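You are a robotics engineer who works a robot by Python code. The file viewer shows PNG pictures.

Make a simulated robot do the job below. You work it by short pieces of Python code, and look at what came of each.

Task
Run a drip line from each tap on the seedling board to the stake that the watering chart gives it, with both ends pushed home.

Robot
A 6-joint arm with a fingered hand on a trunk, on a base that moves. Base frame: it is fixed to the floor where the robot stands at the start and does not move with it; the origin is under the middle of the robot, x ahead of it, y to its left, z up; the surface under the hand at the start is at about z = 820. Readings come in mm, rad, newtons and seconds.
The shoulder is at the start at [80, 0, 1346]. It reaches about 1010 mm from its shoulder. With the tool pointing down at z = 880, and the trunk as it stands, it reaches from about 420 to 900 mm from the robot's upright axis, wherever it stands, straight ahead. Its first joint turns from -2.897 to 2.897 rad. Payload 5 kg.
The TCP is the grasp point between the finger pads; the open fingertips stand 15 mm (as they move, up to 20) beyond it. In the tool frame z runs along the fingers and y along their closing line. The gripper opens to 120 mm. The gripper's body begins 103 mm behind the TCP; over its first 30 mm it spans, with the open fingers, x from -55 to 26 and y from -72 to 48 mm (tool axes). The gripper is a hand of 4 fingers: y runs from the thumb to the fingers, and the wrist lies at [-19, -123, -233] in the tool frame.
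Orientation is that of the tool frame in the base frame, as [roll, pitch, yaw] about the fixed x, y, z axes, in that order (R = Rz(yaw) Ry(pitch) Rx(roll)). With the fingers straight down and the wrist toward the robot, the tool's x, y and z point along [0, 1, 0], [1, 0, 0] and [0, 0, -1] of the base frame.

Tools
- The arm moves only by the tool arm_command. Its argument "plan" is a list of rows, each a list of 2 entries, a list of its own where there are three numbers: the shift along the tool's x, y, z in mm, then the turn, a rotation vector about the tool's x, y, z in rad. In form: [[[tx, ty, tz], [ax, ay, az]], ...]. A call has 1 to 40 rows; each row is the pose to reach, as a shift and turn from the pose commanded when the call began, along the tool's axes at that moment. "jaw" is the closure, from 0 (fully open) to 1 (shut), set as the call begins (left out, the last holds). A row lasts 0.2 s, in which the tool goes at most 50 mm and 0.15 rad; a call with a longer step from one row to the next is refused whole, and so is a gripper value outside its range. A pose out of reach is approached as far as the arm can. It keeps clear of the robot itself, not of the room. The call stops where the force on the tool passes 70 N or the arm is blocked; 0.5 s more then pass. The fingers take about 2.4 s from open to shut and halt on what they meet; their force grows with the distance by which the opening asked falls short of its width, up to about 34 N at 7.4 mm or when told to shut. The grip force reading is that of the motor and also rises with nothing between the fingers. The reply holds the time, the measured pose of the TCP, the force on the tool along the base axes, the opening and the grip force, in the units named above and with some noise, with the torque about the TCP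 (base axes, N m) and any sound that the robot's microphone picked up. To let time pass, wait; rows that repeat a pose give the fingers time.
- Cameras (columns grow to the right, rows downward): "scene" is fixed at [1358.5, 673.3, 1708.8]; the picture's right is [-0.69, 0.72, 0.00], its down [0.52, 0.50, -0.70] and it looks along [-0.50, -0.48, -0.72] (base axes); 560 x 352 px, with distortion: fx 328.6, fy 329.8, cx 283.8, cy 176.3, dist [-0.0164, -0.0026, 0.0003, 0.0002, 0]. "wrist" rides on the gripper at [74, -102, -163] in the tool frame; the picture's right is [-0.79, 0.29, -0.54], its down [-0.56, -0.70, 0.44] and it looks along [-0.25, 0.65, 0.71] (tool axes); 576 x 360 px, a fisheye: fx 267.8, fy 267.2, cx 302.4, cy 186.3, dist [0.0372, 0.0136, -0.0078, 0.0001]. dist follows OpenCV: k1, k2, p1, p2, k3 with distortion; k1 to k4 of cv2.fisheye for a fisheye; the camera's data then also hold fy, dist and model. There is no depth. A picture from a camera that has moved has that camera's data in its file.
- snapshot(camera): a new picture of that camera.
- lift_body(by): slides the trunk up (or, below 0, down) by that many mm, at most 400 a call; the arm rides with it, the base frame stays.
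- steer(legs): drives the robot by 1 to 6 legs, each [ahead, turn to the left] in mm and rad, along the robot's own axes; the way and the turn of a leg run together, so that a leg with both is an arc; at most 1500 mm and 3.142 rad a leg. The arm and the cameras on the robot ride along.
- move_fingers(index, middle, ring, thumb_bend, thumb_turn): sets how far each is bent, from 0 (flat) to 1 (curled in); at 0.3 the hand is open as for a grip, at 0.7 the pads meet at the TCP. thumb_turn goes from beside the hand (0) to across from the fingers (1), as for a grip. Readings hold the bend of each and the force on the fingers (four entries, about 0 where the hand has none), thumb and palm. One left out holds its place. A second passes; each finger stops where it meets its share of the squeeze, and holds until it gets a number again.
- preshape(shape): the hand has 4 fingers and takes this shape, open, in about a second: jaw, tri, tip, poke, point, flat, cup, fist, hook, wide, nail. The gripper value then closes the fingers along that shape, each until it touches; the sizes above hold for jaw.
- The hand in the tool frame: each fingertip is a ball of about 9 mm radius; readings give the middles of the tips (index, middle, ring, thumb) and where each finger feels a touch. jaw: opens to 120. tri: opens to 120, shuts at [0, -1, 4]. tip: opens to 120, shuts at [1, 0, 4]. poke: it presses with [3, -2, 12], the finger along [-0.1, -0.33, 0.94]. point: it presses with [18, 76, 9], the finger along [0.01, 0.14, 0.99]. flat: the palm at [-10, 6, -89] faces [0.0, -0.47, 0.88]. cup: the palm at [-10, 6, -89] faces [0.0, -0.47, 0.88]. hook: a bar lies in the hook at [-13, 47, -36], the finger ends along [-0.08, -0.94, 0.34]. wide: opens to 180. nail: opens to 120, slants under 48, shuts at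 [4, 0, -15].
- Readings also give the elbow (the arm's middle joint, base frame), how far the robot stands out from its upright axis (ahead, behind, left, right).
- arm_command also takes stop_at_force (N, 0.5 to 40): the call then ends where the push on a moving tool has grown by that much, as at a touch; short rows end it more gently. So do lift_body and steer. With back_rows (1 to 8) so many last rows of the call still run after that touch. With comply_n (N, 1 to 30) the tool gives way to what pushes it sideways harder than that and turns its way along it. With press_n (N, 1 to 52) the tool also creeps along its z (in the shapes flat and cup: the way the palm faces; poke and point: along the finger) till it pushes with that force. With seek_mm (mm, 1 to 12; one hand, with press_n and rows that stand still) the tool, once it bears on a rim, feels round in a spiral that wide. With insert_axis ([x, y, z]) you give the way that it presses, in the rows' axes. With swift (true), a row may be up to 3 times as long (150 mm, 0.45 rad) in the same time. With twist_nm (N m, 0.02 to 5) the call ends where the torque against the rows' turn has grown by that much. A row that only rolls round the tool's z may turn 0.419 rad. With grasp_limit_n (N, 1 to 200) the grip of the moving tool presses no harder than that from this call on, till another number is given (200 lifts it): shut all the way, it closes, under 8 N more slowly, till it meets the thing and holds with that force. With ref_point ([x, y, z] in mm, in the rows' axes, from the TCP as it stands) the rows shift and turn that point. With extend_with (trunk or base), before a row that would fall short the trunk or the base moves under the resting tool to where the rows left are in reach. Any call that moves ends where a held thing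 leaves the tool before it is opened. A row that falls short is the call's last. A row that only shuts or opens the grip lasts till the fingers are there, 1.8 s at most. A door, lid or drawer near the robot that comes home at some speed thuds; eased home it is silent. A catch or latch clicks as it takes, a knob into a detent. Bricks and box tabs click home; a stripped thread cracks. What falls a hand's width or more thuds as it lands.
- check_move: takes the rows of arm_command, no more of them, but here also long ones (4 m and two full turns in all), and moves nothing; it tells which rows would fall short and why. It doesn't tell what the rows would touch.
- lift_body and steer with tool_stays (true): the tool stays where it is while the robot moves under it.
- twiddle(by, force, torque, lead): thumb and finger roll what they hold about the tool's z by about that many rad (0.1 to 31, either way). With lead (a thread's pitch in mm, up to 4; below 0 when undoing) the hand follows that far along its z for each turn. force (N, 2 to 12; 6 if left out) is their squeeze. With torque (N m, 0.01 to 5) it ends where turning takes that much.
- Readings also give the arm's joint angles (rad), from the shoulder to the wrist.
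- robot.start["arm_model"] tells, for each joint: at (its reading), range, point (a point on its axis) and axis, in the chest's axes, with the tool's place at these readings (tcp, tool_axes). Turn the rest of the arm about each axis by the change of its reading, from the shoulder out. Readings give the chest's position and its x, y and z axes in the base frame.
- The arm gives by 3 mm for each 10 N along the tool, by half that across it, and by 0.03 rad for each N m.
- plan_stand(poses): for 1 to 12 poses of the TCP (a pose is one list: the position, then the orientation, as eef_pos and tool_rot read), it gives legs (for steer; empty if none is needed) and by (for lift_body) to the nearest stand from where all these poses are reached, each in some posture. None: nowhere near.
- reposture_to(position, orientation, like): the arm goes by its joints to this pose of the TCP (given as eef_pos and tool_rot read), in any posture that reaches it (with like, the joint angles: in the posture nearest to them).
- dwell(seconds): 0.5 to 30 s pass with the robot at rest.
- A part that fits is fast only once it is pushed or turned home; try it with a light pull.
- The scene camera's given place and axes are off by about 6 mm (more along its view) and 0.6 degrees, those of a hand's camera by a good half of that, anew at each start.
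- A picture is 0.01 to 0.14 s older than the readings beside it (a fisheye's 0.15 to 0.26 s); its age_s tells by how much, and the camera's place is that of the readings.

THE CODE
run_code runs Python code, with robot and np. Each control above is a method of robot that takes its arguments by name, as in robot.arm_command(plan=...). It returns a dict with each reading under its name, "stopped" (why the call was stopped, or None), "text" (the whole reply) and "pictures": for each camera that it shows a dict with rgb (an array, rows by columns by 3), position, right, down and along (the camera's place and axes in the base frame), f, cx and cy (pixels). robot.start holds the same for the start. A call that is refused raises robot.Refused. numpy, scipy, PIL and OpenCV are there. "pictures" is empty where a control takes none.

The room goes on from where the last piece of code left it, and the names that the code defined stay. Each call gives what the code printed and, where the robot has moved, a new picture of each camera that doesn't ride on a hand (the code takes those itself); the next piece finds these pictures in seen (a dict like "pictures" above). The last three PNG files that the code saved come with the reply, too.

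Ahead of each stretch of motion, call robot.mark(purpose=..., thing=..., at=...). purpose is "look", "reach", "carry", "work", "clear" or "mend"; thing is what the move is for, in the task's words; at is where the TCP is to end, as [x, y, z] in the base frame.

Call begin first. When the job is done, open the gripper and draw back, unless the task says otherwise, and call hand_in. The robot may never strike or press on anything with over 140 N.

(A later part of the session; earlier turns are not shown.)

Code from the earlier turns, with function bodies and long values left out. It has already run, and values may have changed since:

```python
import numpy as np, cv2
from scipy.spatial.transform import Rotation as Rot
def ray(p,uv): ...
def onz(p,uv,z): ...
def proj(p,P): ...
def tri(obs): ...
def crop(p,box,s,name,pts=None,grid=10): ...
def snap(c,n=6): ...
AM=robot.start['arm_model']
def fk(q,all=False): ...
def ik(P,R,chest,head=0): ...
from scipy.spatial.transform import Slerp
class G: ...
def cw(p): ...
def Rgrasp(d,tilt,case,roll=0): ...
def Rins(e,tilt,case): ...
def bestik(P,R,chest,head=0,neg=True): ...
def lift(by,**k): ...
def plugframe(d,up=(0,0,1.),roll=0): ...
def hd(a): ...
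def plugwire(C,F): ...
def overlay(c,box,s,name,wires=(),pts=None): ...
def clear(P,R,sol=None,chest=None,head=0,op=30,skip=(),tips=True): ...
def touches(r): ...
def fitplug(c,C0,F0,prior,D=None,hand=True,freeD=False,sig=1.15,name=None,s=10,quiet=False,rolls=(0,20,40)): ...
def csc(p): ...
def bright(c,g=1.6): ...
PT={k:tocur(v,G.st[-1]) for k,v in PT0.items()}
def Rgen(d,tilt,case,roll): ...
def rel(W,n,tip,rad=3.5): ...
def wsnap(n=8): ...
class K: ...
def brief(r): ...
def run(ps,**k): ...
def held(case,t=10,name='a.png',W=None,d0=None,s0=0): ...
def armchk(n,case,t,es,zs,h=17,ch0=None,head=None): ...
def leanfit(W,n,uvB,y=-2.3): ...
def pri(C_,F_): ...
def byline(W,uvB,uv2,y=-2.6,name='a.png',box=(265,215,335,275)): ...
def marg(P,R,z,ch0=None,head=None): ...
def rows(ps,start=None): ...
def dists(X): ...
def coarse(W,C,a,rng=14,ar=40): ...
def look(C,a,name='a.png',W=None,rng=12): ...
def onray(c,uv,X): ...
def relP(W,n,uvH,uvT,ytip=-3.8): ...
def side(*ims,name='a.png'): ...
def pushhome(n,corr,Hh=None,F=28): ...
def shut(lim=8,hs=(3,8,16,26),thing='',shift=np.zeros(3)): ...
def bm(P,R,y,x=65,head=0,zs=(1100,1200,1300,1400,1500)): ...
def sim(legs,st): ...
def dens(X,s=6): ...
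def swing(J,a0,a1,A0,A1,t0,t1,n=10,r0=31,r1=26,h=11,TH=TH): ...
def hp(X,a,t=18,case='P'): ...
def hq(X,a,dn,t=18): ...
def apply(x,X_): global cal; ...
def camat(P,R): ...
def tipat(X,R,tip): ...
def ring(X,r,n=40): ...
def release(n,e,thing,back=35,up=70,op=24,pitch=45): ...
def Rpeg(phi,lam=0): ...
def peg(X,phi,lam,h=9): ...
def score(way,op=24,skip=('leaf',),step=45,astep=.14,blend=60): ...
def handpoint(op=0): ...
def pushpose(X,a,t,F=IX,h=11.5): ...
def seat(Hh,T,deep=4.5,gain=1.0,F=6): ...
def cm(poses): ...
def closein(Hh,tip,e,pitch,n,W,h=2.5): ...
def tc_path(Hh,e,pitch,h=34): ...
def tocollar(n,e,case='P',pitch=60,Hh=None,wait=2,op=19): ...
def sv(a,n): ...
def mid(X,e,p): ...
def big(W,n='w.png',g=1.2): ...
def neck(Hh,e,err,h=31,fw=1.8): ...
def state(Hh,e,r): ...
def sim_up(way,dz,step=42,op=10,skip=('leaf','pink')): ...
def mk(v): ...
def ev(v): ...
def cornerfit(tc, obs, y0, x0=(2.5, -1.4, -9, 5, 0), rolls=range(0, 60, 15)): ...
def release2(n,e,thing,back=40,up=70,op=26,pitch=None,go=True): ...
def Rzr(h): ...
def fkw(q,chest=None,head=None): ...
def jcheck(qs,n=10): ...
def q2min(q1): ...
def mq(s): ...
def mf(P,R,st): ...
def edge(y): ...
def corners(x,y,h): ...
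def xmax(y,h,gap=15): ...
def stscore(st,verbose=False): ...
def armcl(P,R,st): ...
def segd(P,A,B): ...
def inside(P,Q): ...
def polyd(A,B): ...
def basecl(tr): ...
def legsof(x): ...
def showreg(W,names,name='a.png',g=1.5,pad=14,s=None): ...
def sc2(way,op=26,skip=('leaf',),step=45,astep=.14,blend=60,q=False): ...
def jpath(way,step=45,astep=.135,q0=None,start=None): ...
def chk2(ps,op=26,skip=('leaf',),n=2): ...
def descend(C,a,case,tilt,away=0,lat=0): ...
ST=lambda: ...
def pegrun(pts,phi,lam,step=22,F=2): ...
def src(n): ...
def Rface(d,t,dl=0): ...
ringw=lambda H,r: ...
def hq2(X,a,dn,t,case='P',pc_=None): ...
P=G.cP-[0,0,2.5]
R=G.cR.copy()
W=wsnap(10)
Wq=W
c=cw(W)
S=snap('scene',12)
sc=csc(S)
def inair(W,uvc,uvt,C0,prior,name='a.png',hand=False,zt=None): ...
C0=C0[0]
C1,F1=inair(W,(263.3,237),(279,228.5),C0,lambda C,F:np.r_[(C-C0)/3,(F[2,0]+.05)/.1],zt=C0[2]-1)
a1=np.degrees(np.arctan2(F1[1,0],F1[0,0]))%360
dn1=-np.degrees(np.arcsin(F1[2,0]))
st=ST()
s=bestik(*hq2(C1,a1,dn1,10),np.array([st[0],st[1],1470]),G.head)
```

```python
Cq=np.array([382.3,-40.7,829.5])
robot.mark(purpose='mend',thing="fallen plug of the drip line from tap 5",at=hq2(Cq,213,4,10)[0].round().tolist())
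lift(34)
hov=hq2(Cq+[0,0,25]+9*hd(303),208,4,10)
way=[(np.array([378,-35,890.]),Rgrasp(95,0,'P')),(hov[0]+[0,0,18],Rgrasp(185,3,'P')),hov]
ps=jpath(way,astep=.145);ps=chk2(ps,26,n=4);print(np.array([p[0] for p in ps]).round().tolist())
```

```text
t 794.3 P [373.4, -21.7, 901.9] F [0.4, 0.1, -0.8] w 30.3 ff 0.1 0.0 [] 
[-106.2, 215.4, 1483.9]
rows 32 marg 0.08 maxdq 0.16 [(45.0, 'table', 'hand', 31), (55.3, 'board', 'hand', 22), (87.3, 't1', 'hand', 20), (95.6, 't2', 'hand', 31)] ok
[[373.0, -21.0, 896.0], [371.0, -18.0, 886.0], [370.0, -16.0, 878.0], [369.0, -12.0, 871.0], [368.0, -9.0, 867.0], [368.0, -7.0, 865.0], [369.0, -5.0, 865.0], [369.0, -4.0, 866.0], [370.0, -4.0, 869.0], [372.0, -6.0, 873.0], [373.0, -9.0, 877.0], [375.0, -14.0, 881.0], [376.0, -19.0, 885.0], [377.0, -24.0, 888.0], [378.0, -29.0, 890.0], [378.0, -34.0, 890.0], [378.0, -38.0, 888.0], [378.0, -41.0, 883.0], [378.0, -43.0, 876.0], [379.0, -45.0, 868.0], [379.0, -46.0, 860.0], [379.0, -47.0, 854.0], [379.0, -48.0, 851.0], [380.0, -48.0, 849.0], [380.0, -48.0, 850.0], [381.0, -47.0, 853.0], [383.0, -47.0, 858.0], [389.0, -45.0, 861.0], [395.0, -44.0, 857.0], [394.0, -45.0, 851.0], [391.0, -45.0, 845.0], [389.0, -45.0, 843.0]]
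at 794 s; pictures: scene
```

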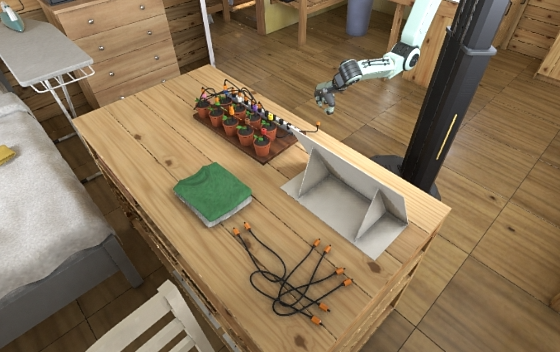

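```python
P0=G.cP.copy();N=30;ps=[]
u=np.cumsum(np.r_[.5,np.ones(N-3),.7,.35]);u/=u[-1]
for x_ in u:
    a_=338+(208+360-338)*x_;R=hq2(Cq,a_,4*x_**2,10*x_**2)[1];ps.append((P0+(hov[0]-P0)*[x_,x_,x_**1.3],R))
print(Rot.from_matrix(G.cR.T@ps[0][1]).magnitude(),max(Rot.from_matrix(p[1].T@q[1]).magnitude() for p,q in zip(ps,ps[1:])))
assert chk2(ps,26,n=3)
run(ps,jaw=1-26/120);W=wsnap(12);K.W=W;big(W,'w.png',1.1);c=cw(W);print(proj(c,np.array([Cq,Cq+20*F1[:,0]])))
```

```text
0.07058786168670204 0.14077522800054923
rows 30 marg 0.10 maxdq 0.20 [(45.0, 'table', 'hand', 29), (58.4, 'board', 'hand', 29), (84.5, 't1', 'hand', 17)] ok
t 800.7 P [387.8, -45.3, 844.3] F [0.1, 0.5, 0.1] w 27.2 ff 0.1 0.1 [] 
[[290.89 239.08]
 [268.04 230.  ]]
at 801 s; pictures: scene, w.png
```

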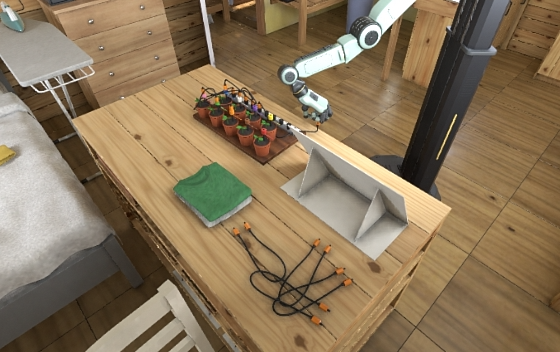

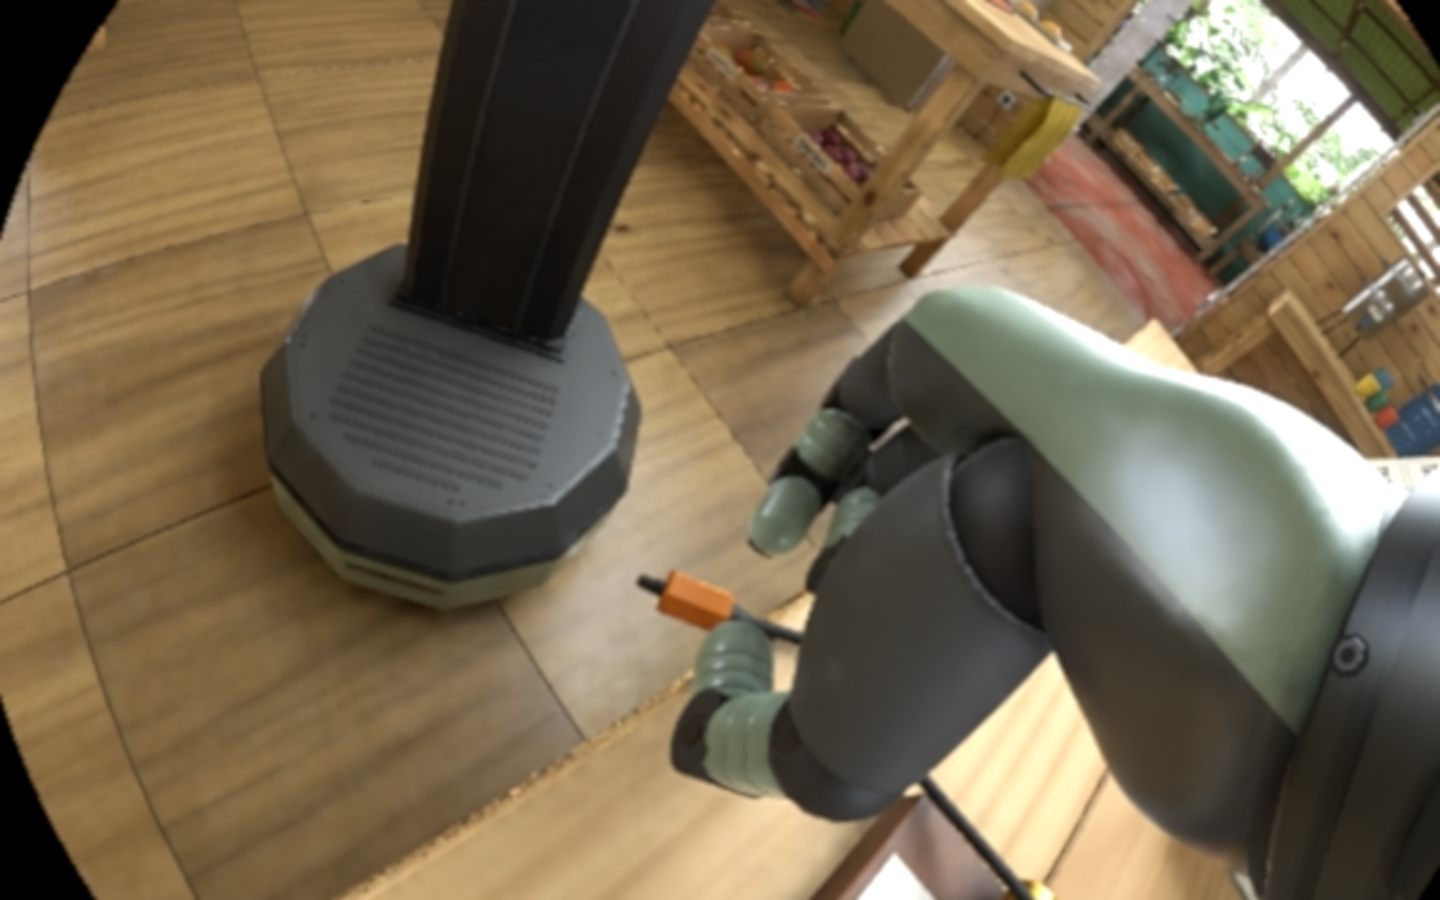

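```python
cq=cw(Wq);uvq=proj(cq,C1)
T0=tri([(cq,uvq),(c,(278.5,240))]);print(T0)
C2,F2=inair(W,(278.5,240),(255.5,232),T0[0],lambda C,F:np.r_[(C-T0[0])/3,(F[:,0]-F1[:,0])/.25],zt=T0[0][2]-4,hand=True)
print(tri([(cq,uvq),(c,proj(c,C2))]));print(tri([(cq,proj(cq,C1+20.5*F1[:,0])),(c,proj(c,C2+20.5*F2[:,0]))]))
S=snap('scene',12);crop(S,(300,112,335,145),26,'s.png');print(proj(csc(S),C2))
```

```text
(array([376.96, -44.86, 819.43]), [array([0.53, 0.24]), array([0.12, 0.62])])
cost 0.039 [376.5 -45.7 819.9] heading 212.9 dn 6.8
(array([376.76, -45.19, 818.7 ]), [array([0.4 , 0.18]), array([0.09, 0.47])])
(array([359.35, -56.66, 817.33]), [array([0.01, 0.01]), array([0.  , 0.02])])
[317.71 123.64]
at 801 s; pictures: a.png, s.png
```

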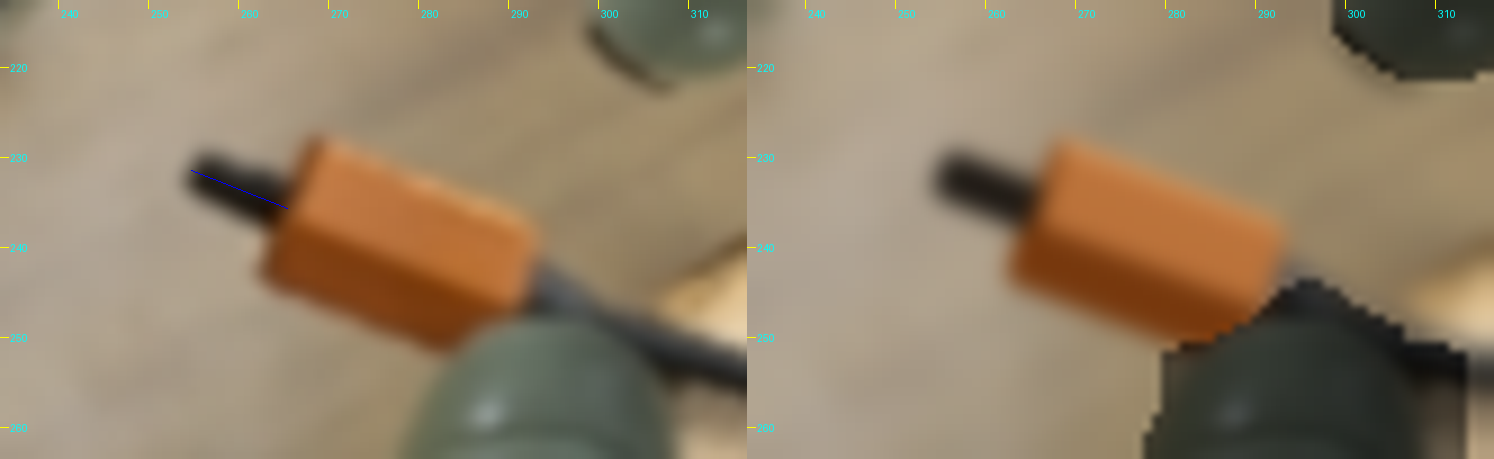

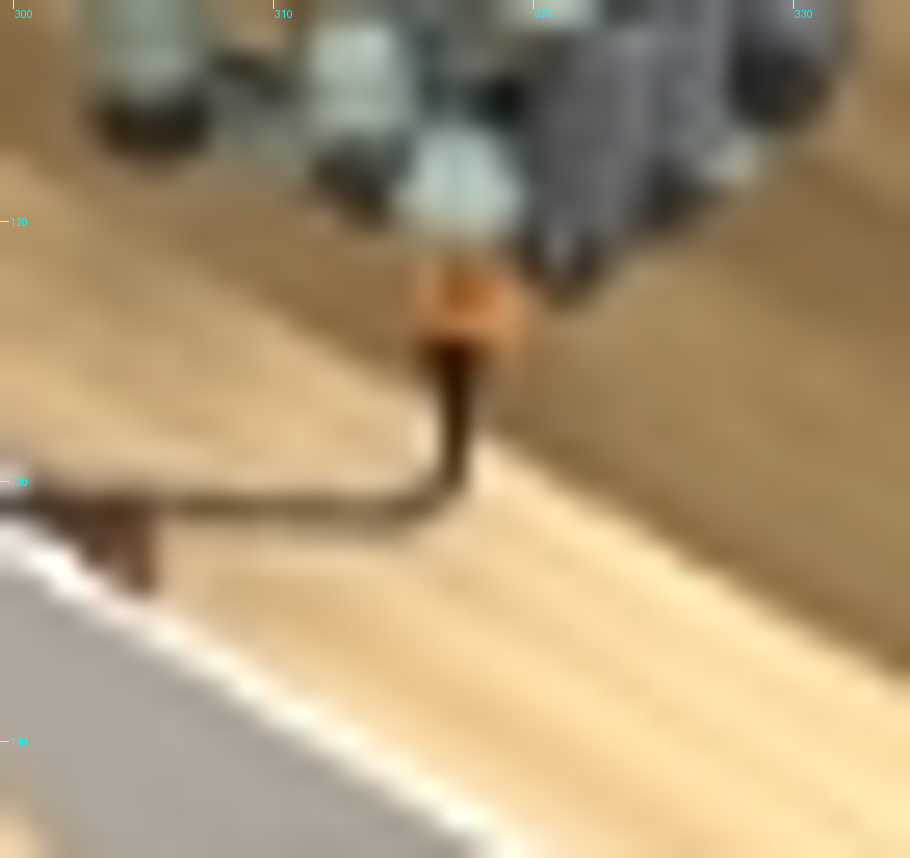

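```python
Cq=np.array([376.7,-45.3,819.3]);dq=F2[:,0]
R0_=Rgen(dq,10,'P',0)
for F_ in(F1,F2):
    n_=[np.cos(np.radians(k))*F_[:,1]+np.sin(np.radians(k))*F_[:,2] for k in range(30,390,60)]
    y0=R0_[:,1];w_=np.cross(dq,y0);print(sorted(round(float(np.degrees(np.arctan2(n@w_,n@y0)))) for n in n_))
PCD=np.array([3.5,-1.8,-15.5])
for ro in(-25,-15,0,15,25):
    R=Rgen(dq,10,'P',ro);P=Cq-R@PCD;s=bestik(P,R,G.chest,G.head);print(ro,'thumb up' if R[2,1]<0 else 'thumb down',None if s is None else (round(mq(s),2),s[0].round(2)),clear(P,R,s,G.chest,G.head,24,tips=False)[:2])
```

```text
[-151, -91, -31, 29, 89, 149]
[-155, -95, -35, 25, 85, 145]
-25 thumb down None [(-15.9, 'table', 'hand'), (26.0, 't2', 'hand')]
-15 thumb down None [(-15.4, 'table', 'hand'), (45.2, 'board', 'hand')]
Traceback (most recent call last):
  File "code491", line 8, in <module>
    R=Rgen(dq,10,'P',ro);P=Cq-R@PCD;s=bestik(P,R,G.chest,G.head);print(ro,'thumb up' if R[2,1]<0 else 'thumb down',None if s is None else (round(mq(s),2),s[0].round(2)),clear(P,R,s,G.chest,G.head,24,tips=False)[:2])
                                      ~~~~~~^^^^^^^^^^^^^^^^^^^^
TypeError: tuple indices must be integers or slices, not tuple
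at 801 s; pictures: none, as the robot has not moved
```

```python
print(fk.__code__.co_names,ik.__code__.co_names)
print(AM.keys(),AM['tcp'],AM['tool_axes'])
import dis,io
b_=io.StringIO();dis.dis(ik,file=b_);L_=b_.getvalue().split('\n')
for i_,l_ in enumerate(L_):
    if '(T0)' in l_: print('\n'.join(L_[max(0,i_-4):i_+14]));print('--')
b_=io.StringIO();dis.dis(fk,file=b_);print(b_.getvalue()[:2500])
```

```text
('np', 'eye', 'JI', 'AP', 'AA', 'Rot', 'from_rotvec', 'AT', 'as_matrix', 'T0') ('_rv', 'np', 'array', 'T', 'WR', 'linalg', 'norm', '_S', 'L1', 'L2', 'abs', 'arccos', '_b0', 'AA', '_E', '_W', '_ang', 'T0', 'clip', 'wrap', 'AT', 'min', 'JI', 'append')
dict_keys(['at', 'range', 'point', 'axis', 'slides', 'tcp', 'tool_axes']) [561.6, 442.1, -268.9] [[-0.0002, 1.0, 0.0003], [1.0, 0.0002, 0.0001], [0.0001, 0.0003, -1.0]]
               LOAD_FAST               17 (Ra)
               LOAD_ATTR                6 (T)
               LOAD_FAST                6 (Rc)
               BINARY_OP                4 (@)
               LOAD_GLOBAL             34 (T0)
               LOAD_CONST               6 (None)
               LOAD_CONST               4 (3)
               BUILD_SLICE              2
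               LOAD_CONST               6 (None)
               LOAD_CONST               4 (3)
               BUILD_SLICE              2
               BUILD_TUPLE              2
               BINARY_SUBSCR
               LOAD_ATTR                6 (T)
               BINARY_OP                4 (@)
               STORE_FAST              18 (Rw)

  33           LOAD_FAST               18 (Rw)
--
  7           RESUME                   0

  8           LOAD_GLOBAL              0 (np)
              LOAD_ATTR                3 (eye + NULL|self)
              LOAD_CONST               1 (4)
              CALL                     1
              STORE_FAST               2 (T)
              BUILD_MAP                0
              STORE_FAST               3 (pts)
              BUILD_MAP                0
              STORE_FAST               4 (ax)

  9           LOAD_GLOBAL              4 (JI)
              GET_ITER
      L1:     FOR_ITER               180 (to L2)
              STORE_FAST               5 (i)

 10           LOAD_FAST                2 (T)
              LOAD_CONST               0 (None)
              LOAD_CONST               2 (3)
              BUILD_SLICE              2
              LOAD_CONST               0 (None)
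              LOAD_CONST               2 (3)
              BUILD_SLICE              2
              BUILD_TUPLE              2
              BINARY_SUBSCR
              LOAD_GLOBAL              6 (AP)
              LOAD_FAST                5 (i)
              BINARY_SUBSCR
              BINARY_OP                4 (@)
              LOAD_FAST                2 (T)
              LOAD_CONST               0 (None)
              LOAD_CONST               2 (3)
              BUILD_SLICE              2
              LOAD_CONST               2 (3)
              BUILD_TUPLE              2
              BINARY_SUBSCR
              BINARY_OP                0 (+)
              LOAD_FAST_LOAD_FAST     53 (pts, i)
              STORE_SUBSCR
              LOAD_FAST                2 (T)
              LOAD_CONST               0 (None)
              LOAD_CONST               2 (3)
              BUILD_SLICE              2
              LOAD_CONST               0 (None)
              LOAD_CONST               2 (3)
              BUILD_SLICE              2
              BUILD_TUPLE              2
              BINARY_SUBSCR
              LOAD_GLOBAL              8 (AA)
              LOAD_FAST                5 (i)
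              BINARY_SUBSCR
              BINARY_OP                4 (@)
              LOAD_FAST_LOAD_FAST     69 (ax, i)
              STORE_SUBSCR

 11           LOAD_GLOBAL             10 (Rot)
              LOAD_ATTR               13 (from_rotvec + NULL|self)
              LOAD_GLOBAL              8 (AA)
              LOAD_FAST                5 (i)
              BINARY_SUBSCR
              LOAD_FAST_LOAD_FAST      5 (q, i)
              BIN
at 801 s; pictures: none, as the robot has not moved
```

```python
T0=np.eye(4);T0[:3,:3]=np.array(AM['tool_axes']).T;T0[:3,3]=AM['tcp']
p_,R_=fkw(np.array(G.q));print(p_-G.P,Rot.from_matrix(R_.T@G.R).magnitude())
import types
def gl(co):
    s=set(i.argval for i in dis.get_instructions(co) if i.opname=='LOAD_GLOBAL')
    for k in co.co_consts:
        if isinstance(k,types.CodeType): s|=gl(k)
    return s
used={}
for n_,f_ in list(globals().items()):
    if isinstance(f_,types.FunctionType) and f_.__globals__ is globals():
        for g_ in gl(f_.__code__):
            if g_ in globals() and not callable(globals()[g_]) and not isinstance(globals()[g_],types.ModuleType): used.setdefault(g_,[]).append(n_)
print({k:v[:4] for k,v in used.items()})
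```

```text
[1.03 3.09 0.64] 0.003225336085769275
{'robot': ['snap', 'run', 'steer', 'lift'], 'AT': ['fk', 'ik'], 'AA': ['fk', 'ik'], 'JI': ['fk', 'ik'], 'T0': ['fk', 'ik'], 'AP': ['fk'], 'WR': ['ik'], '_W': ['ik'], '_b0': ['ik'], '_S': ['ik', 'armsph'], 'L2': ['ik'], '_E': ['ik'], 'RNG': ['ik'], 'L1': ['ik'], 'CM': ['wsnap'], 'CR': ['wsnap'], 'OB': ['ob', 'BA'], 'TAPS': ['BA', '_d0', '_d2', 'closein'], 'PT': ['BA', '_d0', 'inscheck', 'insock'], 'STAND': ['BA'], 'SOCK': ['BA', 'sheet', 'apply'], 'STK': ['BA', '_d0', '_d1', '_d2'], 'plugs': ['BA'], 'PIC': ['BA'], 'cal': ['cw', 'cs'], 'PL': ['search'], 'PC': ['search', 'gsearch', 'ssearch'], 'ZT': ['search'], 'BL': ['plugwire'], 'SR': ['plugwire'], 'SL': ['plugwire'], 'W8': ['extra'], 'ZP': ['extra', 'ontable', 'gpose', 'coarse'], 'W11': ['extra'], 'DIM': ['fitplug'], 'CH': ['_d0', '_d2'], 'HOSE': ['_d0', '_d2', 'apply'], 'MID': ['mid'], 'c': ['pri'], 'F': ['pri'], 'uh': ['pri'], 'FILLED': ['table', '_d2', 'release', 'release2'], 'PCV': ['gpose', 'descend', 'armchk', 'hp'], 'pc': ['tocollar', 'pushhome', 'release', 'tc_path'], 'hov': ['mk'], 'PG': ['peg', 'pegrun'], 'order': ['stscore'], 'ALW': ['stscore'], 'TAB': ['basecl'], 'SHELF': ['basecl'], 'st0': ['legsof'], 'goal': ['legsof']}
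at 801 s; pictures: none, as the robot has not moved
```

```python
import copy
SAFE={k:copy.deepcopy(globals()[k]) for k in'T0 L1 L2 AT AA AP WR CM CR PC BL SR SL DIM MID pc PG PCV RNG ZP'.split()}
def guard():
    for k,v in SAFE.items(): globals()[k]=copy.deepcopy(v)
y0=R0_[:,1];w_=np.cross(dq,y0)
for ro in(0,8,15,25):
    R=Rgen(dq,10,'P',ro);P=Cq-R@PCD;s=bestik(P,R,G.chest,G.head);print(ro,round(float(np.degrees(np.arctan2(R[:,1]@w_,R[:,1]@y0)))),'thumb up' if R[2,1]<0 else 'thumb down',None if s is None else (round(mq(s),2),s[0].round(2)),clear(P,R,s,G.chest,G.head,24,tips=False)[:2])
```

```text
0 0 thumb down (np.float64(0.18), array([-0.31,  0.73,  0.  ,  0.43,  0.26, -1.76, -2.65])) [(-6.4, 'table', 'hand'), (54.7, 'board', 'hand')]
8 8 thumb up (np.float64(0.18), array([-0.34,  0.54,  0.  ,  0.83,  0.22, -1.83, -2.58])) [(-1.6, 'table', 'hand'), (60.2, 'board', 'hand')]
15 15 thumb up (np.float64(0.19), array([-0.36,  0.45,  0.  ,  1.02,  0.18, -1.81, -2.53])) [(1.1, 'table', 'hand'), (63.2, 'board', 'hand')]
25 25 thumb up (np.float64(0.26), array([-0.4 ,  0.33,  0.  ,  1.22,  0.1 , -1.74, -2.47])) [(4.4, 'table', 'hand'), (66.5, 'board', 'hand')]
at 801 s; pictures: none, as the robot has not moved
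```

```python
Rg=Rgen(dq,15,'P',26);off=(G.cP-W['P'])*.7;print(off)
sl=Slerp([0,1],Rot.from_matrix([G.cR,Rg]));X0=G.cP+G.cR@PCD;print(Rot.from_matrix(G.cR.T@Rg).magnitude(),X0-Cq)
X1=Cq+off-20*Rg[:,2]
ps=[(X0+(X1-X0)*u-sl(u).as_matrix()@PCD,sl(u).as_matrix()) for u in(.2,.48,.76,1)]+[(Cq+off-h*Rg[:,2]-Rg@PCD,Rg) for h in(13,7,3,1,0,0)]
assert chk2(ps,26)
r=run(ps[:4]+ps[4:],stop_at_force=3)
W=wsnap(10);K.W=W;c=cw(W);print(touches(r),'plug in tool',W['R'].T@(Cq-W['P']),proj(c,Cq))
overlay(cw(bright(W,1.3)),(255,195,345,275),10,'w.png',[plugwire(Cq,F2)])
```

```text
[ 1.17  2.08 -1.26]
0.45157378840999934 [11.31 -2.52 39.13]
rows 10 marg 0.09 maxdq 0.20 [(-2.0, 'table', 'hand', 8), (60.5, 'board', 'hand', 0)] ok
t 803.2 P [378.6, -46.2, 809.6] F [-1.1, -1.7, 1.5] w 27.2 ff 0.0 0.0 ['touch: [-, -, [-43.3, 32.5, -32.6], -]'] stopped in row 8: the force on the tool changed by as much as was aske
[None, None, array([399.19,  12.72, 819.5 ]), None] plug in tool [ 3.73 -1.42 -9.22] [298.14 237.7 ]
at 803 s; pictures: scene, w.png
```

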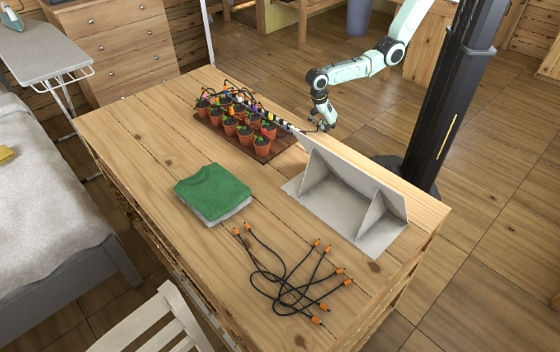

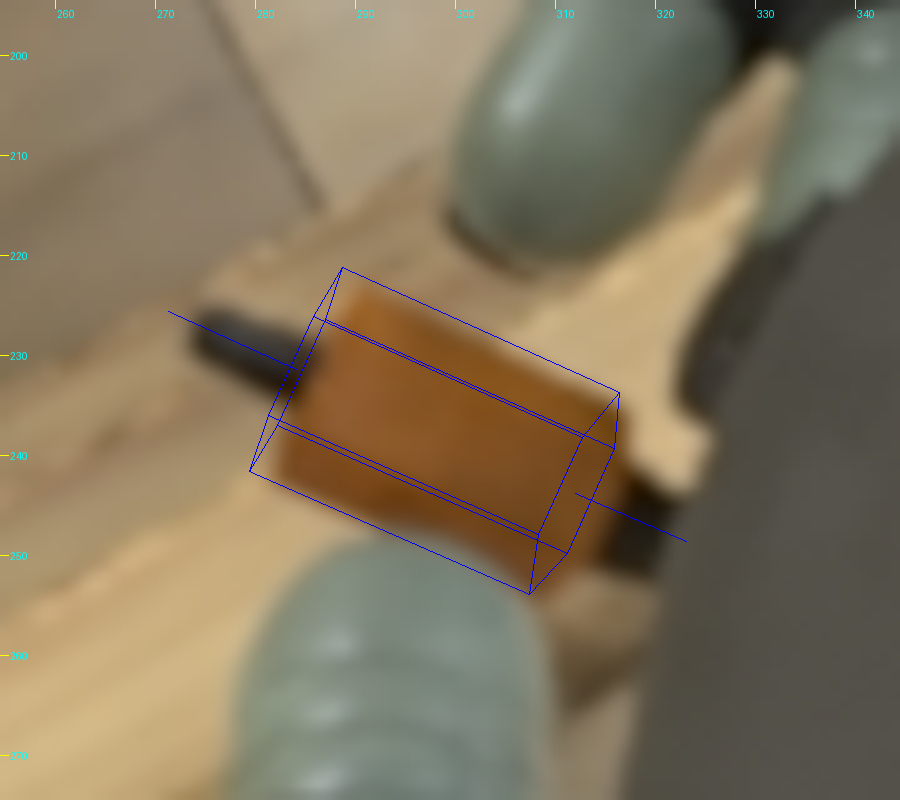

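```python
Cq2=onray(c,(299.6,239.0),Cq);print(Cq2-Cq)
Rg=Rgen(dq,10,'P',18);off=(G.cP-W['P'])*.5
sl=Slerp([0,1],Rot.from_matrix([G.cR,Rg]));X0=G.cP+G.cR@PCD;X1=Cq2+off+.3*Rg[:,2]
ps=[(X0+(X1-X0)*v-sl(u).as_matrix()@PCD,sl(u).as_matrix()) for u,v in((.4,0),(.8,.3),(1,.65),(1,.9),(1,1),(1,1))]
assert chk2(ps,26)
r=run(ps,stop_at_force=3)
W=wsnap(10);K.W=W;c=cw(W);print(touches(r),'plug in tool',W['R'].T@(Cq2-W['P']),proj(c,Cq2))
overlay(cw(bright(W,1.3)),(255,195,345,275),10,'w.png',[plugwire(Cq2,F2)])
```

```text
[1.33 0.34 0.29]
rows 6 marg 0.21 maxdq 0.05 [(7.3, 'table', 'hand', 4), (63.5, 'board', 'hand', 4)] ok
t 804.7 P [383.0, -44.4, 805.9] F [0.3, -0.1, -0.4] w 27.2 ff 0.0 0.2 [] stopped in row 5: the force on the tool changed by as much as was aske
[] plug in tool [  2.87  -1.79 -13.74] [302.34 236.77]
at 805 s; pictures: scene, w.png
```

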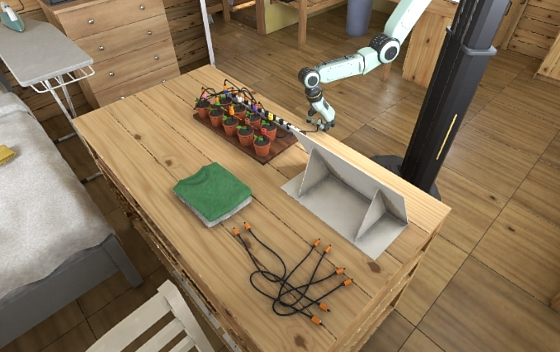

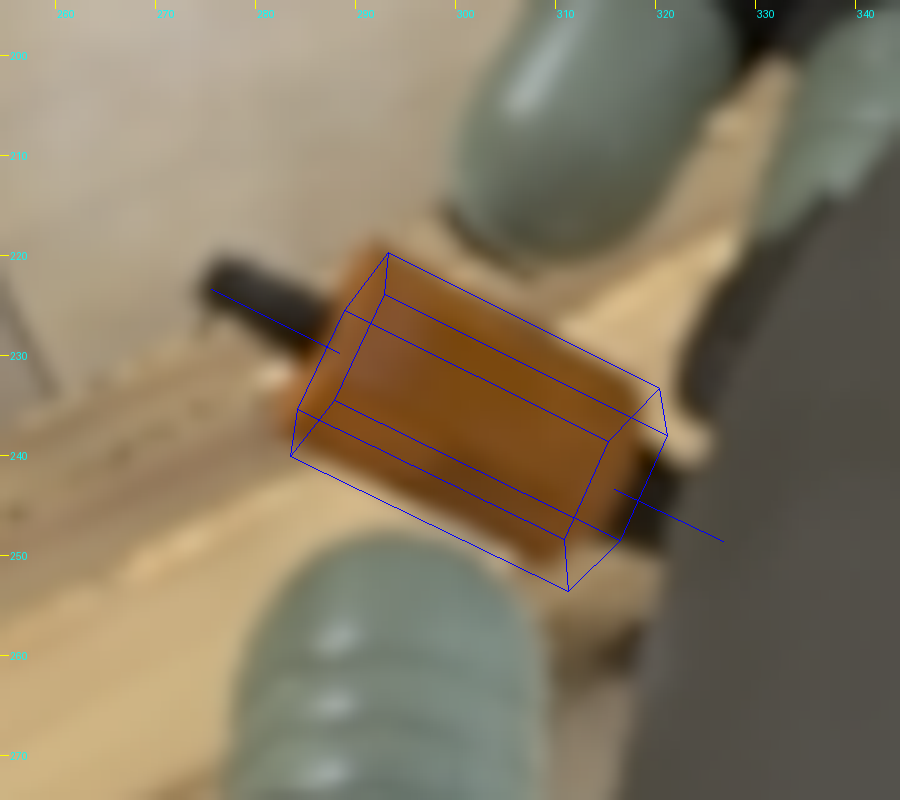

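```python
r=run([(G.cP,G.cR)]*4,jaw=1.0,grasp_limit_n=9);print(r['touch'],r['fingertips'])
W=wsnap(8);held('P',10,W=W)
```

```text
t 806.7 P [383.2, -44.4, 805.8] F [-0.7, -0.5, -0.3] w 8.6 ff 7.4 7.4 ['mean force: [-0.17, 0.01, 0.34]', 'touch: [[3.8, 5.8, -13.7], -, -, [3.3, -8.5, -17.2]]'] 
[[3.8, 5.8, -13.7], None, None, [3.3, -8.5, -17.2]] [[5.0, 12.9, -14.2], [-9.9, -4.1, -67.9], [-33.2, -7.1, -76.2], [2.4, -15.5, -18.0]]
cost 0.069 C [  3.79  -0.61 -12.58] d [ 0.99 -0.1   0.08] tilt 4.4 yaw -5.7 tip [ 24.13  -2.66 -11.03] pinch along 0.7 off [-0.25 -0.62  2.53]
at 807 s; pictures: scene, a.png
```

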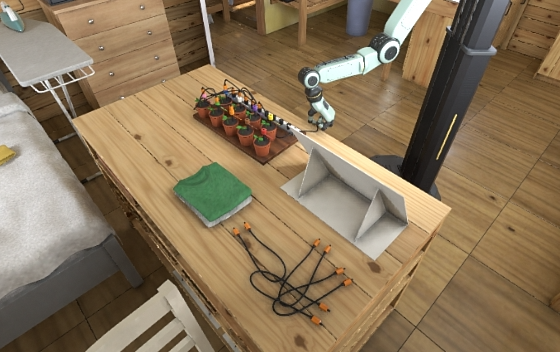

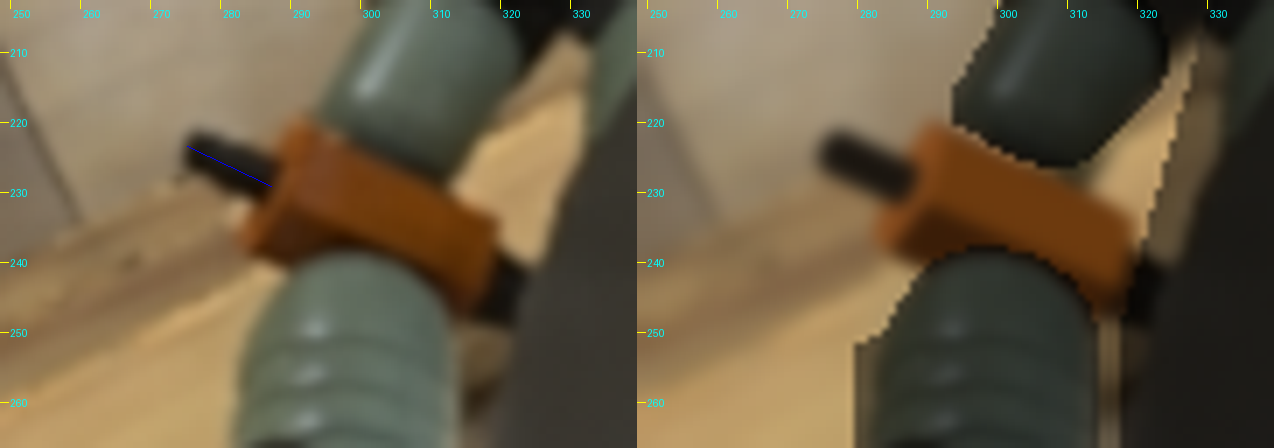

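```python
tip=np.array([24.,-3.2,-12.]);tt=7;e=-50
def hq3(X,a,dn,t,ro=0):
    d=np.cos(np.radians(dn))*hd(a)+[0,0,-np.sin(np.radians(dn))];R=Rgen(d,t,'P',ro);return (np.array(X,float)-R@PCD,R)
way=[hq3((380,-44,850),208,10,tt,16),hq3((430,-55,935),180,40,tt,8),hq3((495,-115,1000),150,72,tt,0),hq3((565,-195,1012),133,86,tt),tipat(PT['purple']+[0,0,17],Rins(e,9,'P'),tip)]
print([round(float(mf(*w_,ST())),2) for w_ in way],[(e_,p_,round(float(mf(*tipat(PT['purple']+[0,0,-10],Rins(e_,p_,'P'),tip),ST())),2)) for e_ in(-60,-50,-40) for p_ in(5,15)])
ps=jpath(way,step=30,astep=.12);ps=chk2(ps,10,n=4);print(np.array([p[0]+p[1]@PCD for p in ps]).round().tolist())
```

```text
[0.14, 0.34, 0.4, 0.37, -0.05] [(-60, 5, 0.32), (-60, 15, 0.43), (-50, 5, 0.3), (-50, 15, 0.12), (-40, 5, 0.21), (-40, 15, -0.01)]
rows 21 marg -0.05 maxdq 0.18 [(21.4, 'table', 'hand', 0), (29.1, 'purple', 'hand', 20), (31.0, 'h_C', 'hand', 20), (33.4, 'yellow', 'hand', 20)] ok
[[377.0, -43.0, 835.0], [382.0, -45.0, 854.0], [390.0, -47.0, 867.0], [398.0, -50.0, 880.0], [406.0, -53.0, 894.0], [414.0, -55.0, 909.0], [422.0, -56.0, 924.0], [432.0, -54.0, 937.0], [443.0, -55.0, 945.0], [455.0, -60.0, 953.0], [466.0, -69.0, 961.0], [476.0, -81.0, 971.0], [485.0, -96.0, 983.0], [494.0, -113.0, 999.0], [506.0, -132.0, 1013.0], [523.0, -152.0, 1020.0], [542.0, -172.0, 1021.0], [561.0, -191.0, 1015.0], [580.0, -208.0, 1001.0], [592.0, -217.0, 988.0], [596.0, -220.0, 981.0]]
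at 807 s; pictures: scene
```

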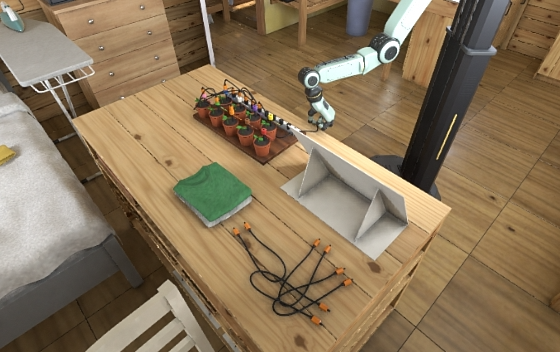

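```python
ps=jpath(way[:3],step=28,astep=.12);assert chk2(ps,10)
robot.mark(purpose='carry',thing="plug of the drip line to the purple stake",at=way[-1][0].round().tolist())
r=run(ps,jaw=1.0,grasp_limit_n=11);print(r.get('touch'))
W=wsnap(8);big(W,'w.png',1.2);S=snap('scene');crop(S,(205,40,345,150),9,'s.png')
if not r['stopped']: held('P',5,W=W)
print([round(float(mf(G.cP,G.cR,(st[0],st[1],st[2],z))),2) for z in(1480,1430,1380,1330,1290)])
```

```text
rows 15 marg 0.14 maxdq 0.11 [(20.7, 'table', 'hand', 0), (67.7, 'board', 'hand', 0)] ok
t 810.0 P [508.6, -122.6, 995.8] F [0.3, -0.4, 0.0] w 7.8 ff 9.7 8.5 ['touch: [[5.1, 4.4, -14.1], -, -, [3.8, -8.4, -18.3]]'] 
[[5.1, 4.4, -14.1], None, None, [3.8, -8.4, -18.3]]
cost 0.196 C [  4.65  -1.7  -12.97] d [ 1.   -0.08 -0.01] tilt -0.3 yaw -4.8 tip [ 25.07  -3.43 -13.08] pinch along 0.3 off [-0.11 -1.47  2.98]
[0.4, 0.42, 0.45, 0.51, 0.54]
at 811 s; pictures: scene, w.png, s.png, a.png
```

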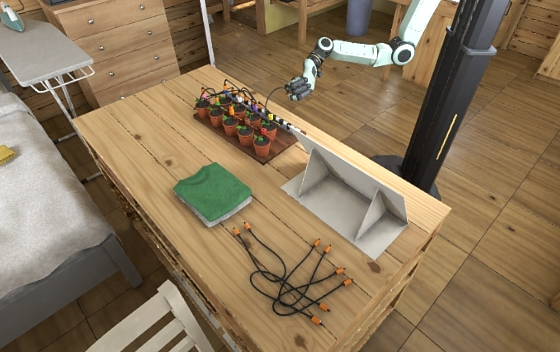

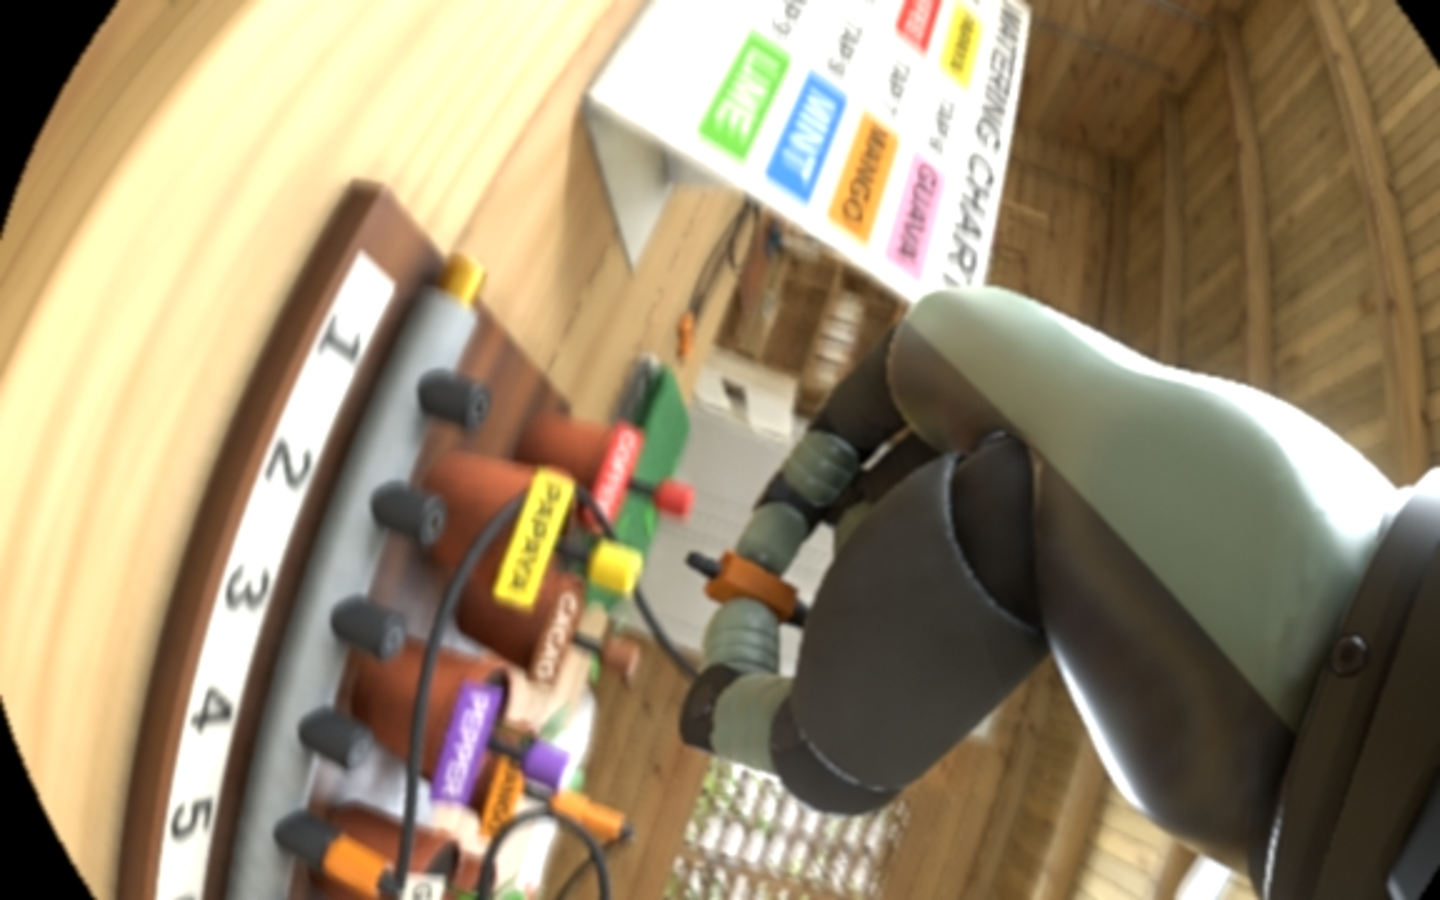

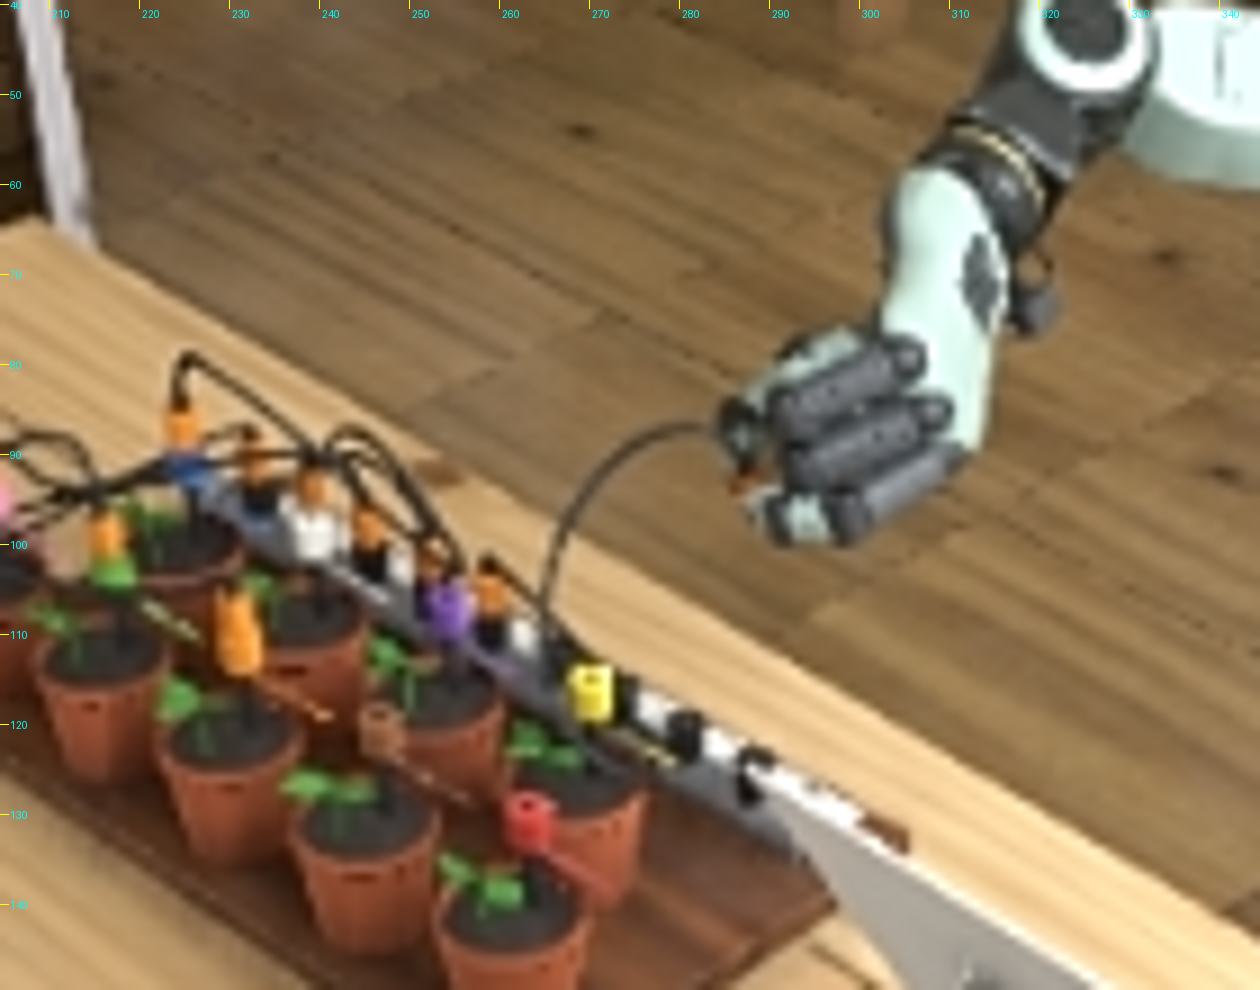

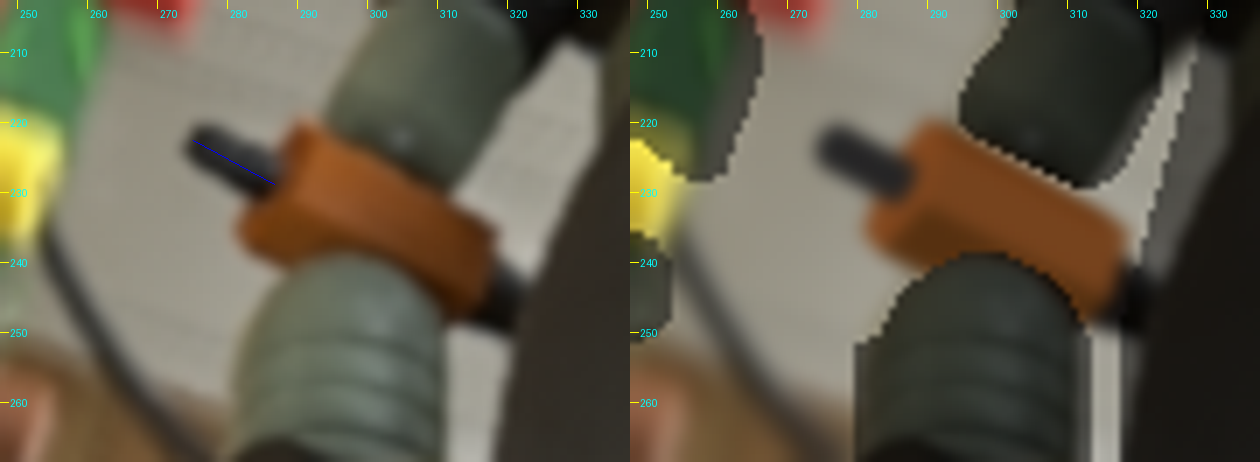

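```python
W=wsnap(16);K.W=W;c=cw(W);S=snap('scene',24);sc=csc(S)
crop(bright(W,1.5),(165,175,285,285),10,'w.png')
ws=[(275,268),(256,240),(245,215),(232,197),(208,201),(185,230),(170,275)]
o_=np.array(c['position'])
wires=[np.array([[o_+ray(c,u)*t,o_+ray(c,u)*(t+10)] for t in range(200,400,20)]) for u in ws]
overlay(csc(bright(S,1.5)),(245,80,295,135),22,'s.png',wires)
for u in ws: print(u,[(t,(o_+ray(c,u)*t).round().tolist(),proj(sc,o_+ray(c,u)*t).round(1).tolist()) for t in(240,280,320)])
```

```text
(275, 268) [(240, [544.0, -150.0, 984.0], [274.7, 98.4]), (280, [583.0, -155.0, 982.0], [267.0, 102.5]), (320, [623.0, -160.0, 979.0], [259.1, 106.7])]
(256, 240) [(240, [542.0, -132.0, 961.0], [278.2, 104.9]), (280, [582.0, -134.0, 954.0], [271.2, 110.2]), (320, [621.0, -136.0, 947.0], [264.0, 115.6])]
(245, 215) [(240, [539.0, -114.0, 944.0], [281.9, 109.6]), (280, [578.0, -113.0, 935.0], [275.6, 115.7]), (320, [617.0, -113.0, 925.0], [269.2, 122.0])]
(232, 197) [(240, [534.0, -103.0, 929.0], [284.7, 113.3]), (280, [572.0, -101.0, 917.0], [278.9, 120.1]), (320, [610.0, -98.0, 904.0], [273.0, 126.9])]
(208, 201) [(240, [528.0, -114.0, 911.0], [283.8, 115.3]), (280, [565.0, -113.0, 896.0], [277.9, 122.2]), (320, [602.0, -112.0, 881.0], [272.0, 129.2])]
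(185, 230) [(240, [523.0, -145.0, 902.0], [279.3, 113.6]), (280, [559.0, -149.0, 886.0], [272.9, 120.2]), (320, [595.0, -153.0, 869.0], [266.3, 126.7])]
(170, 275) [(240, [516.0, -185.0, 905.0], [273.7, 108.7]), (280, [551.0, -196.0, 889.0], [266.4, 114.3]), (320, [586.0, -207.0, 873.0], [259.1, 119.9])]
at 811 s; pictures: w.png, s.png
```

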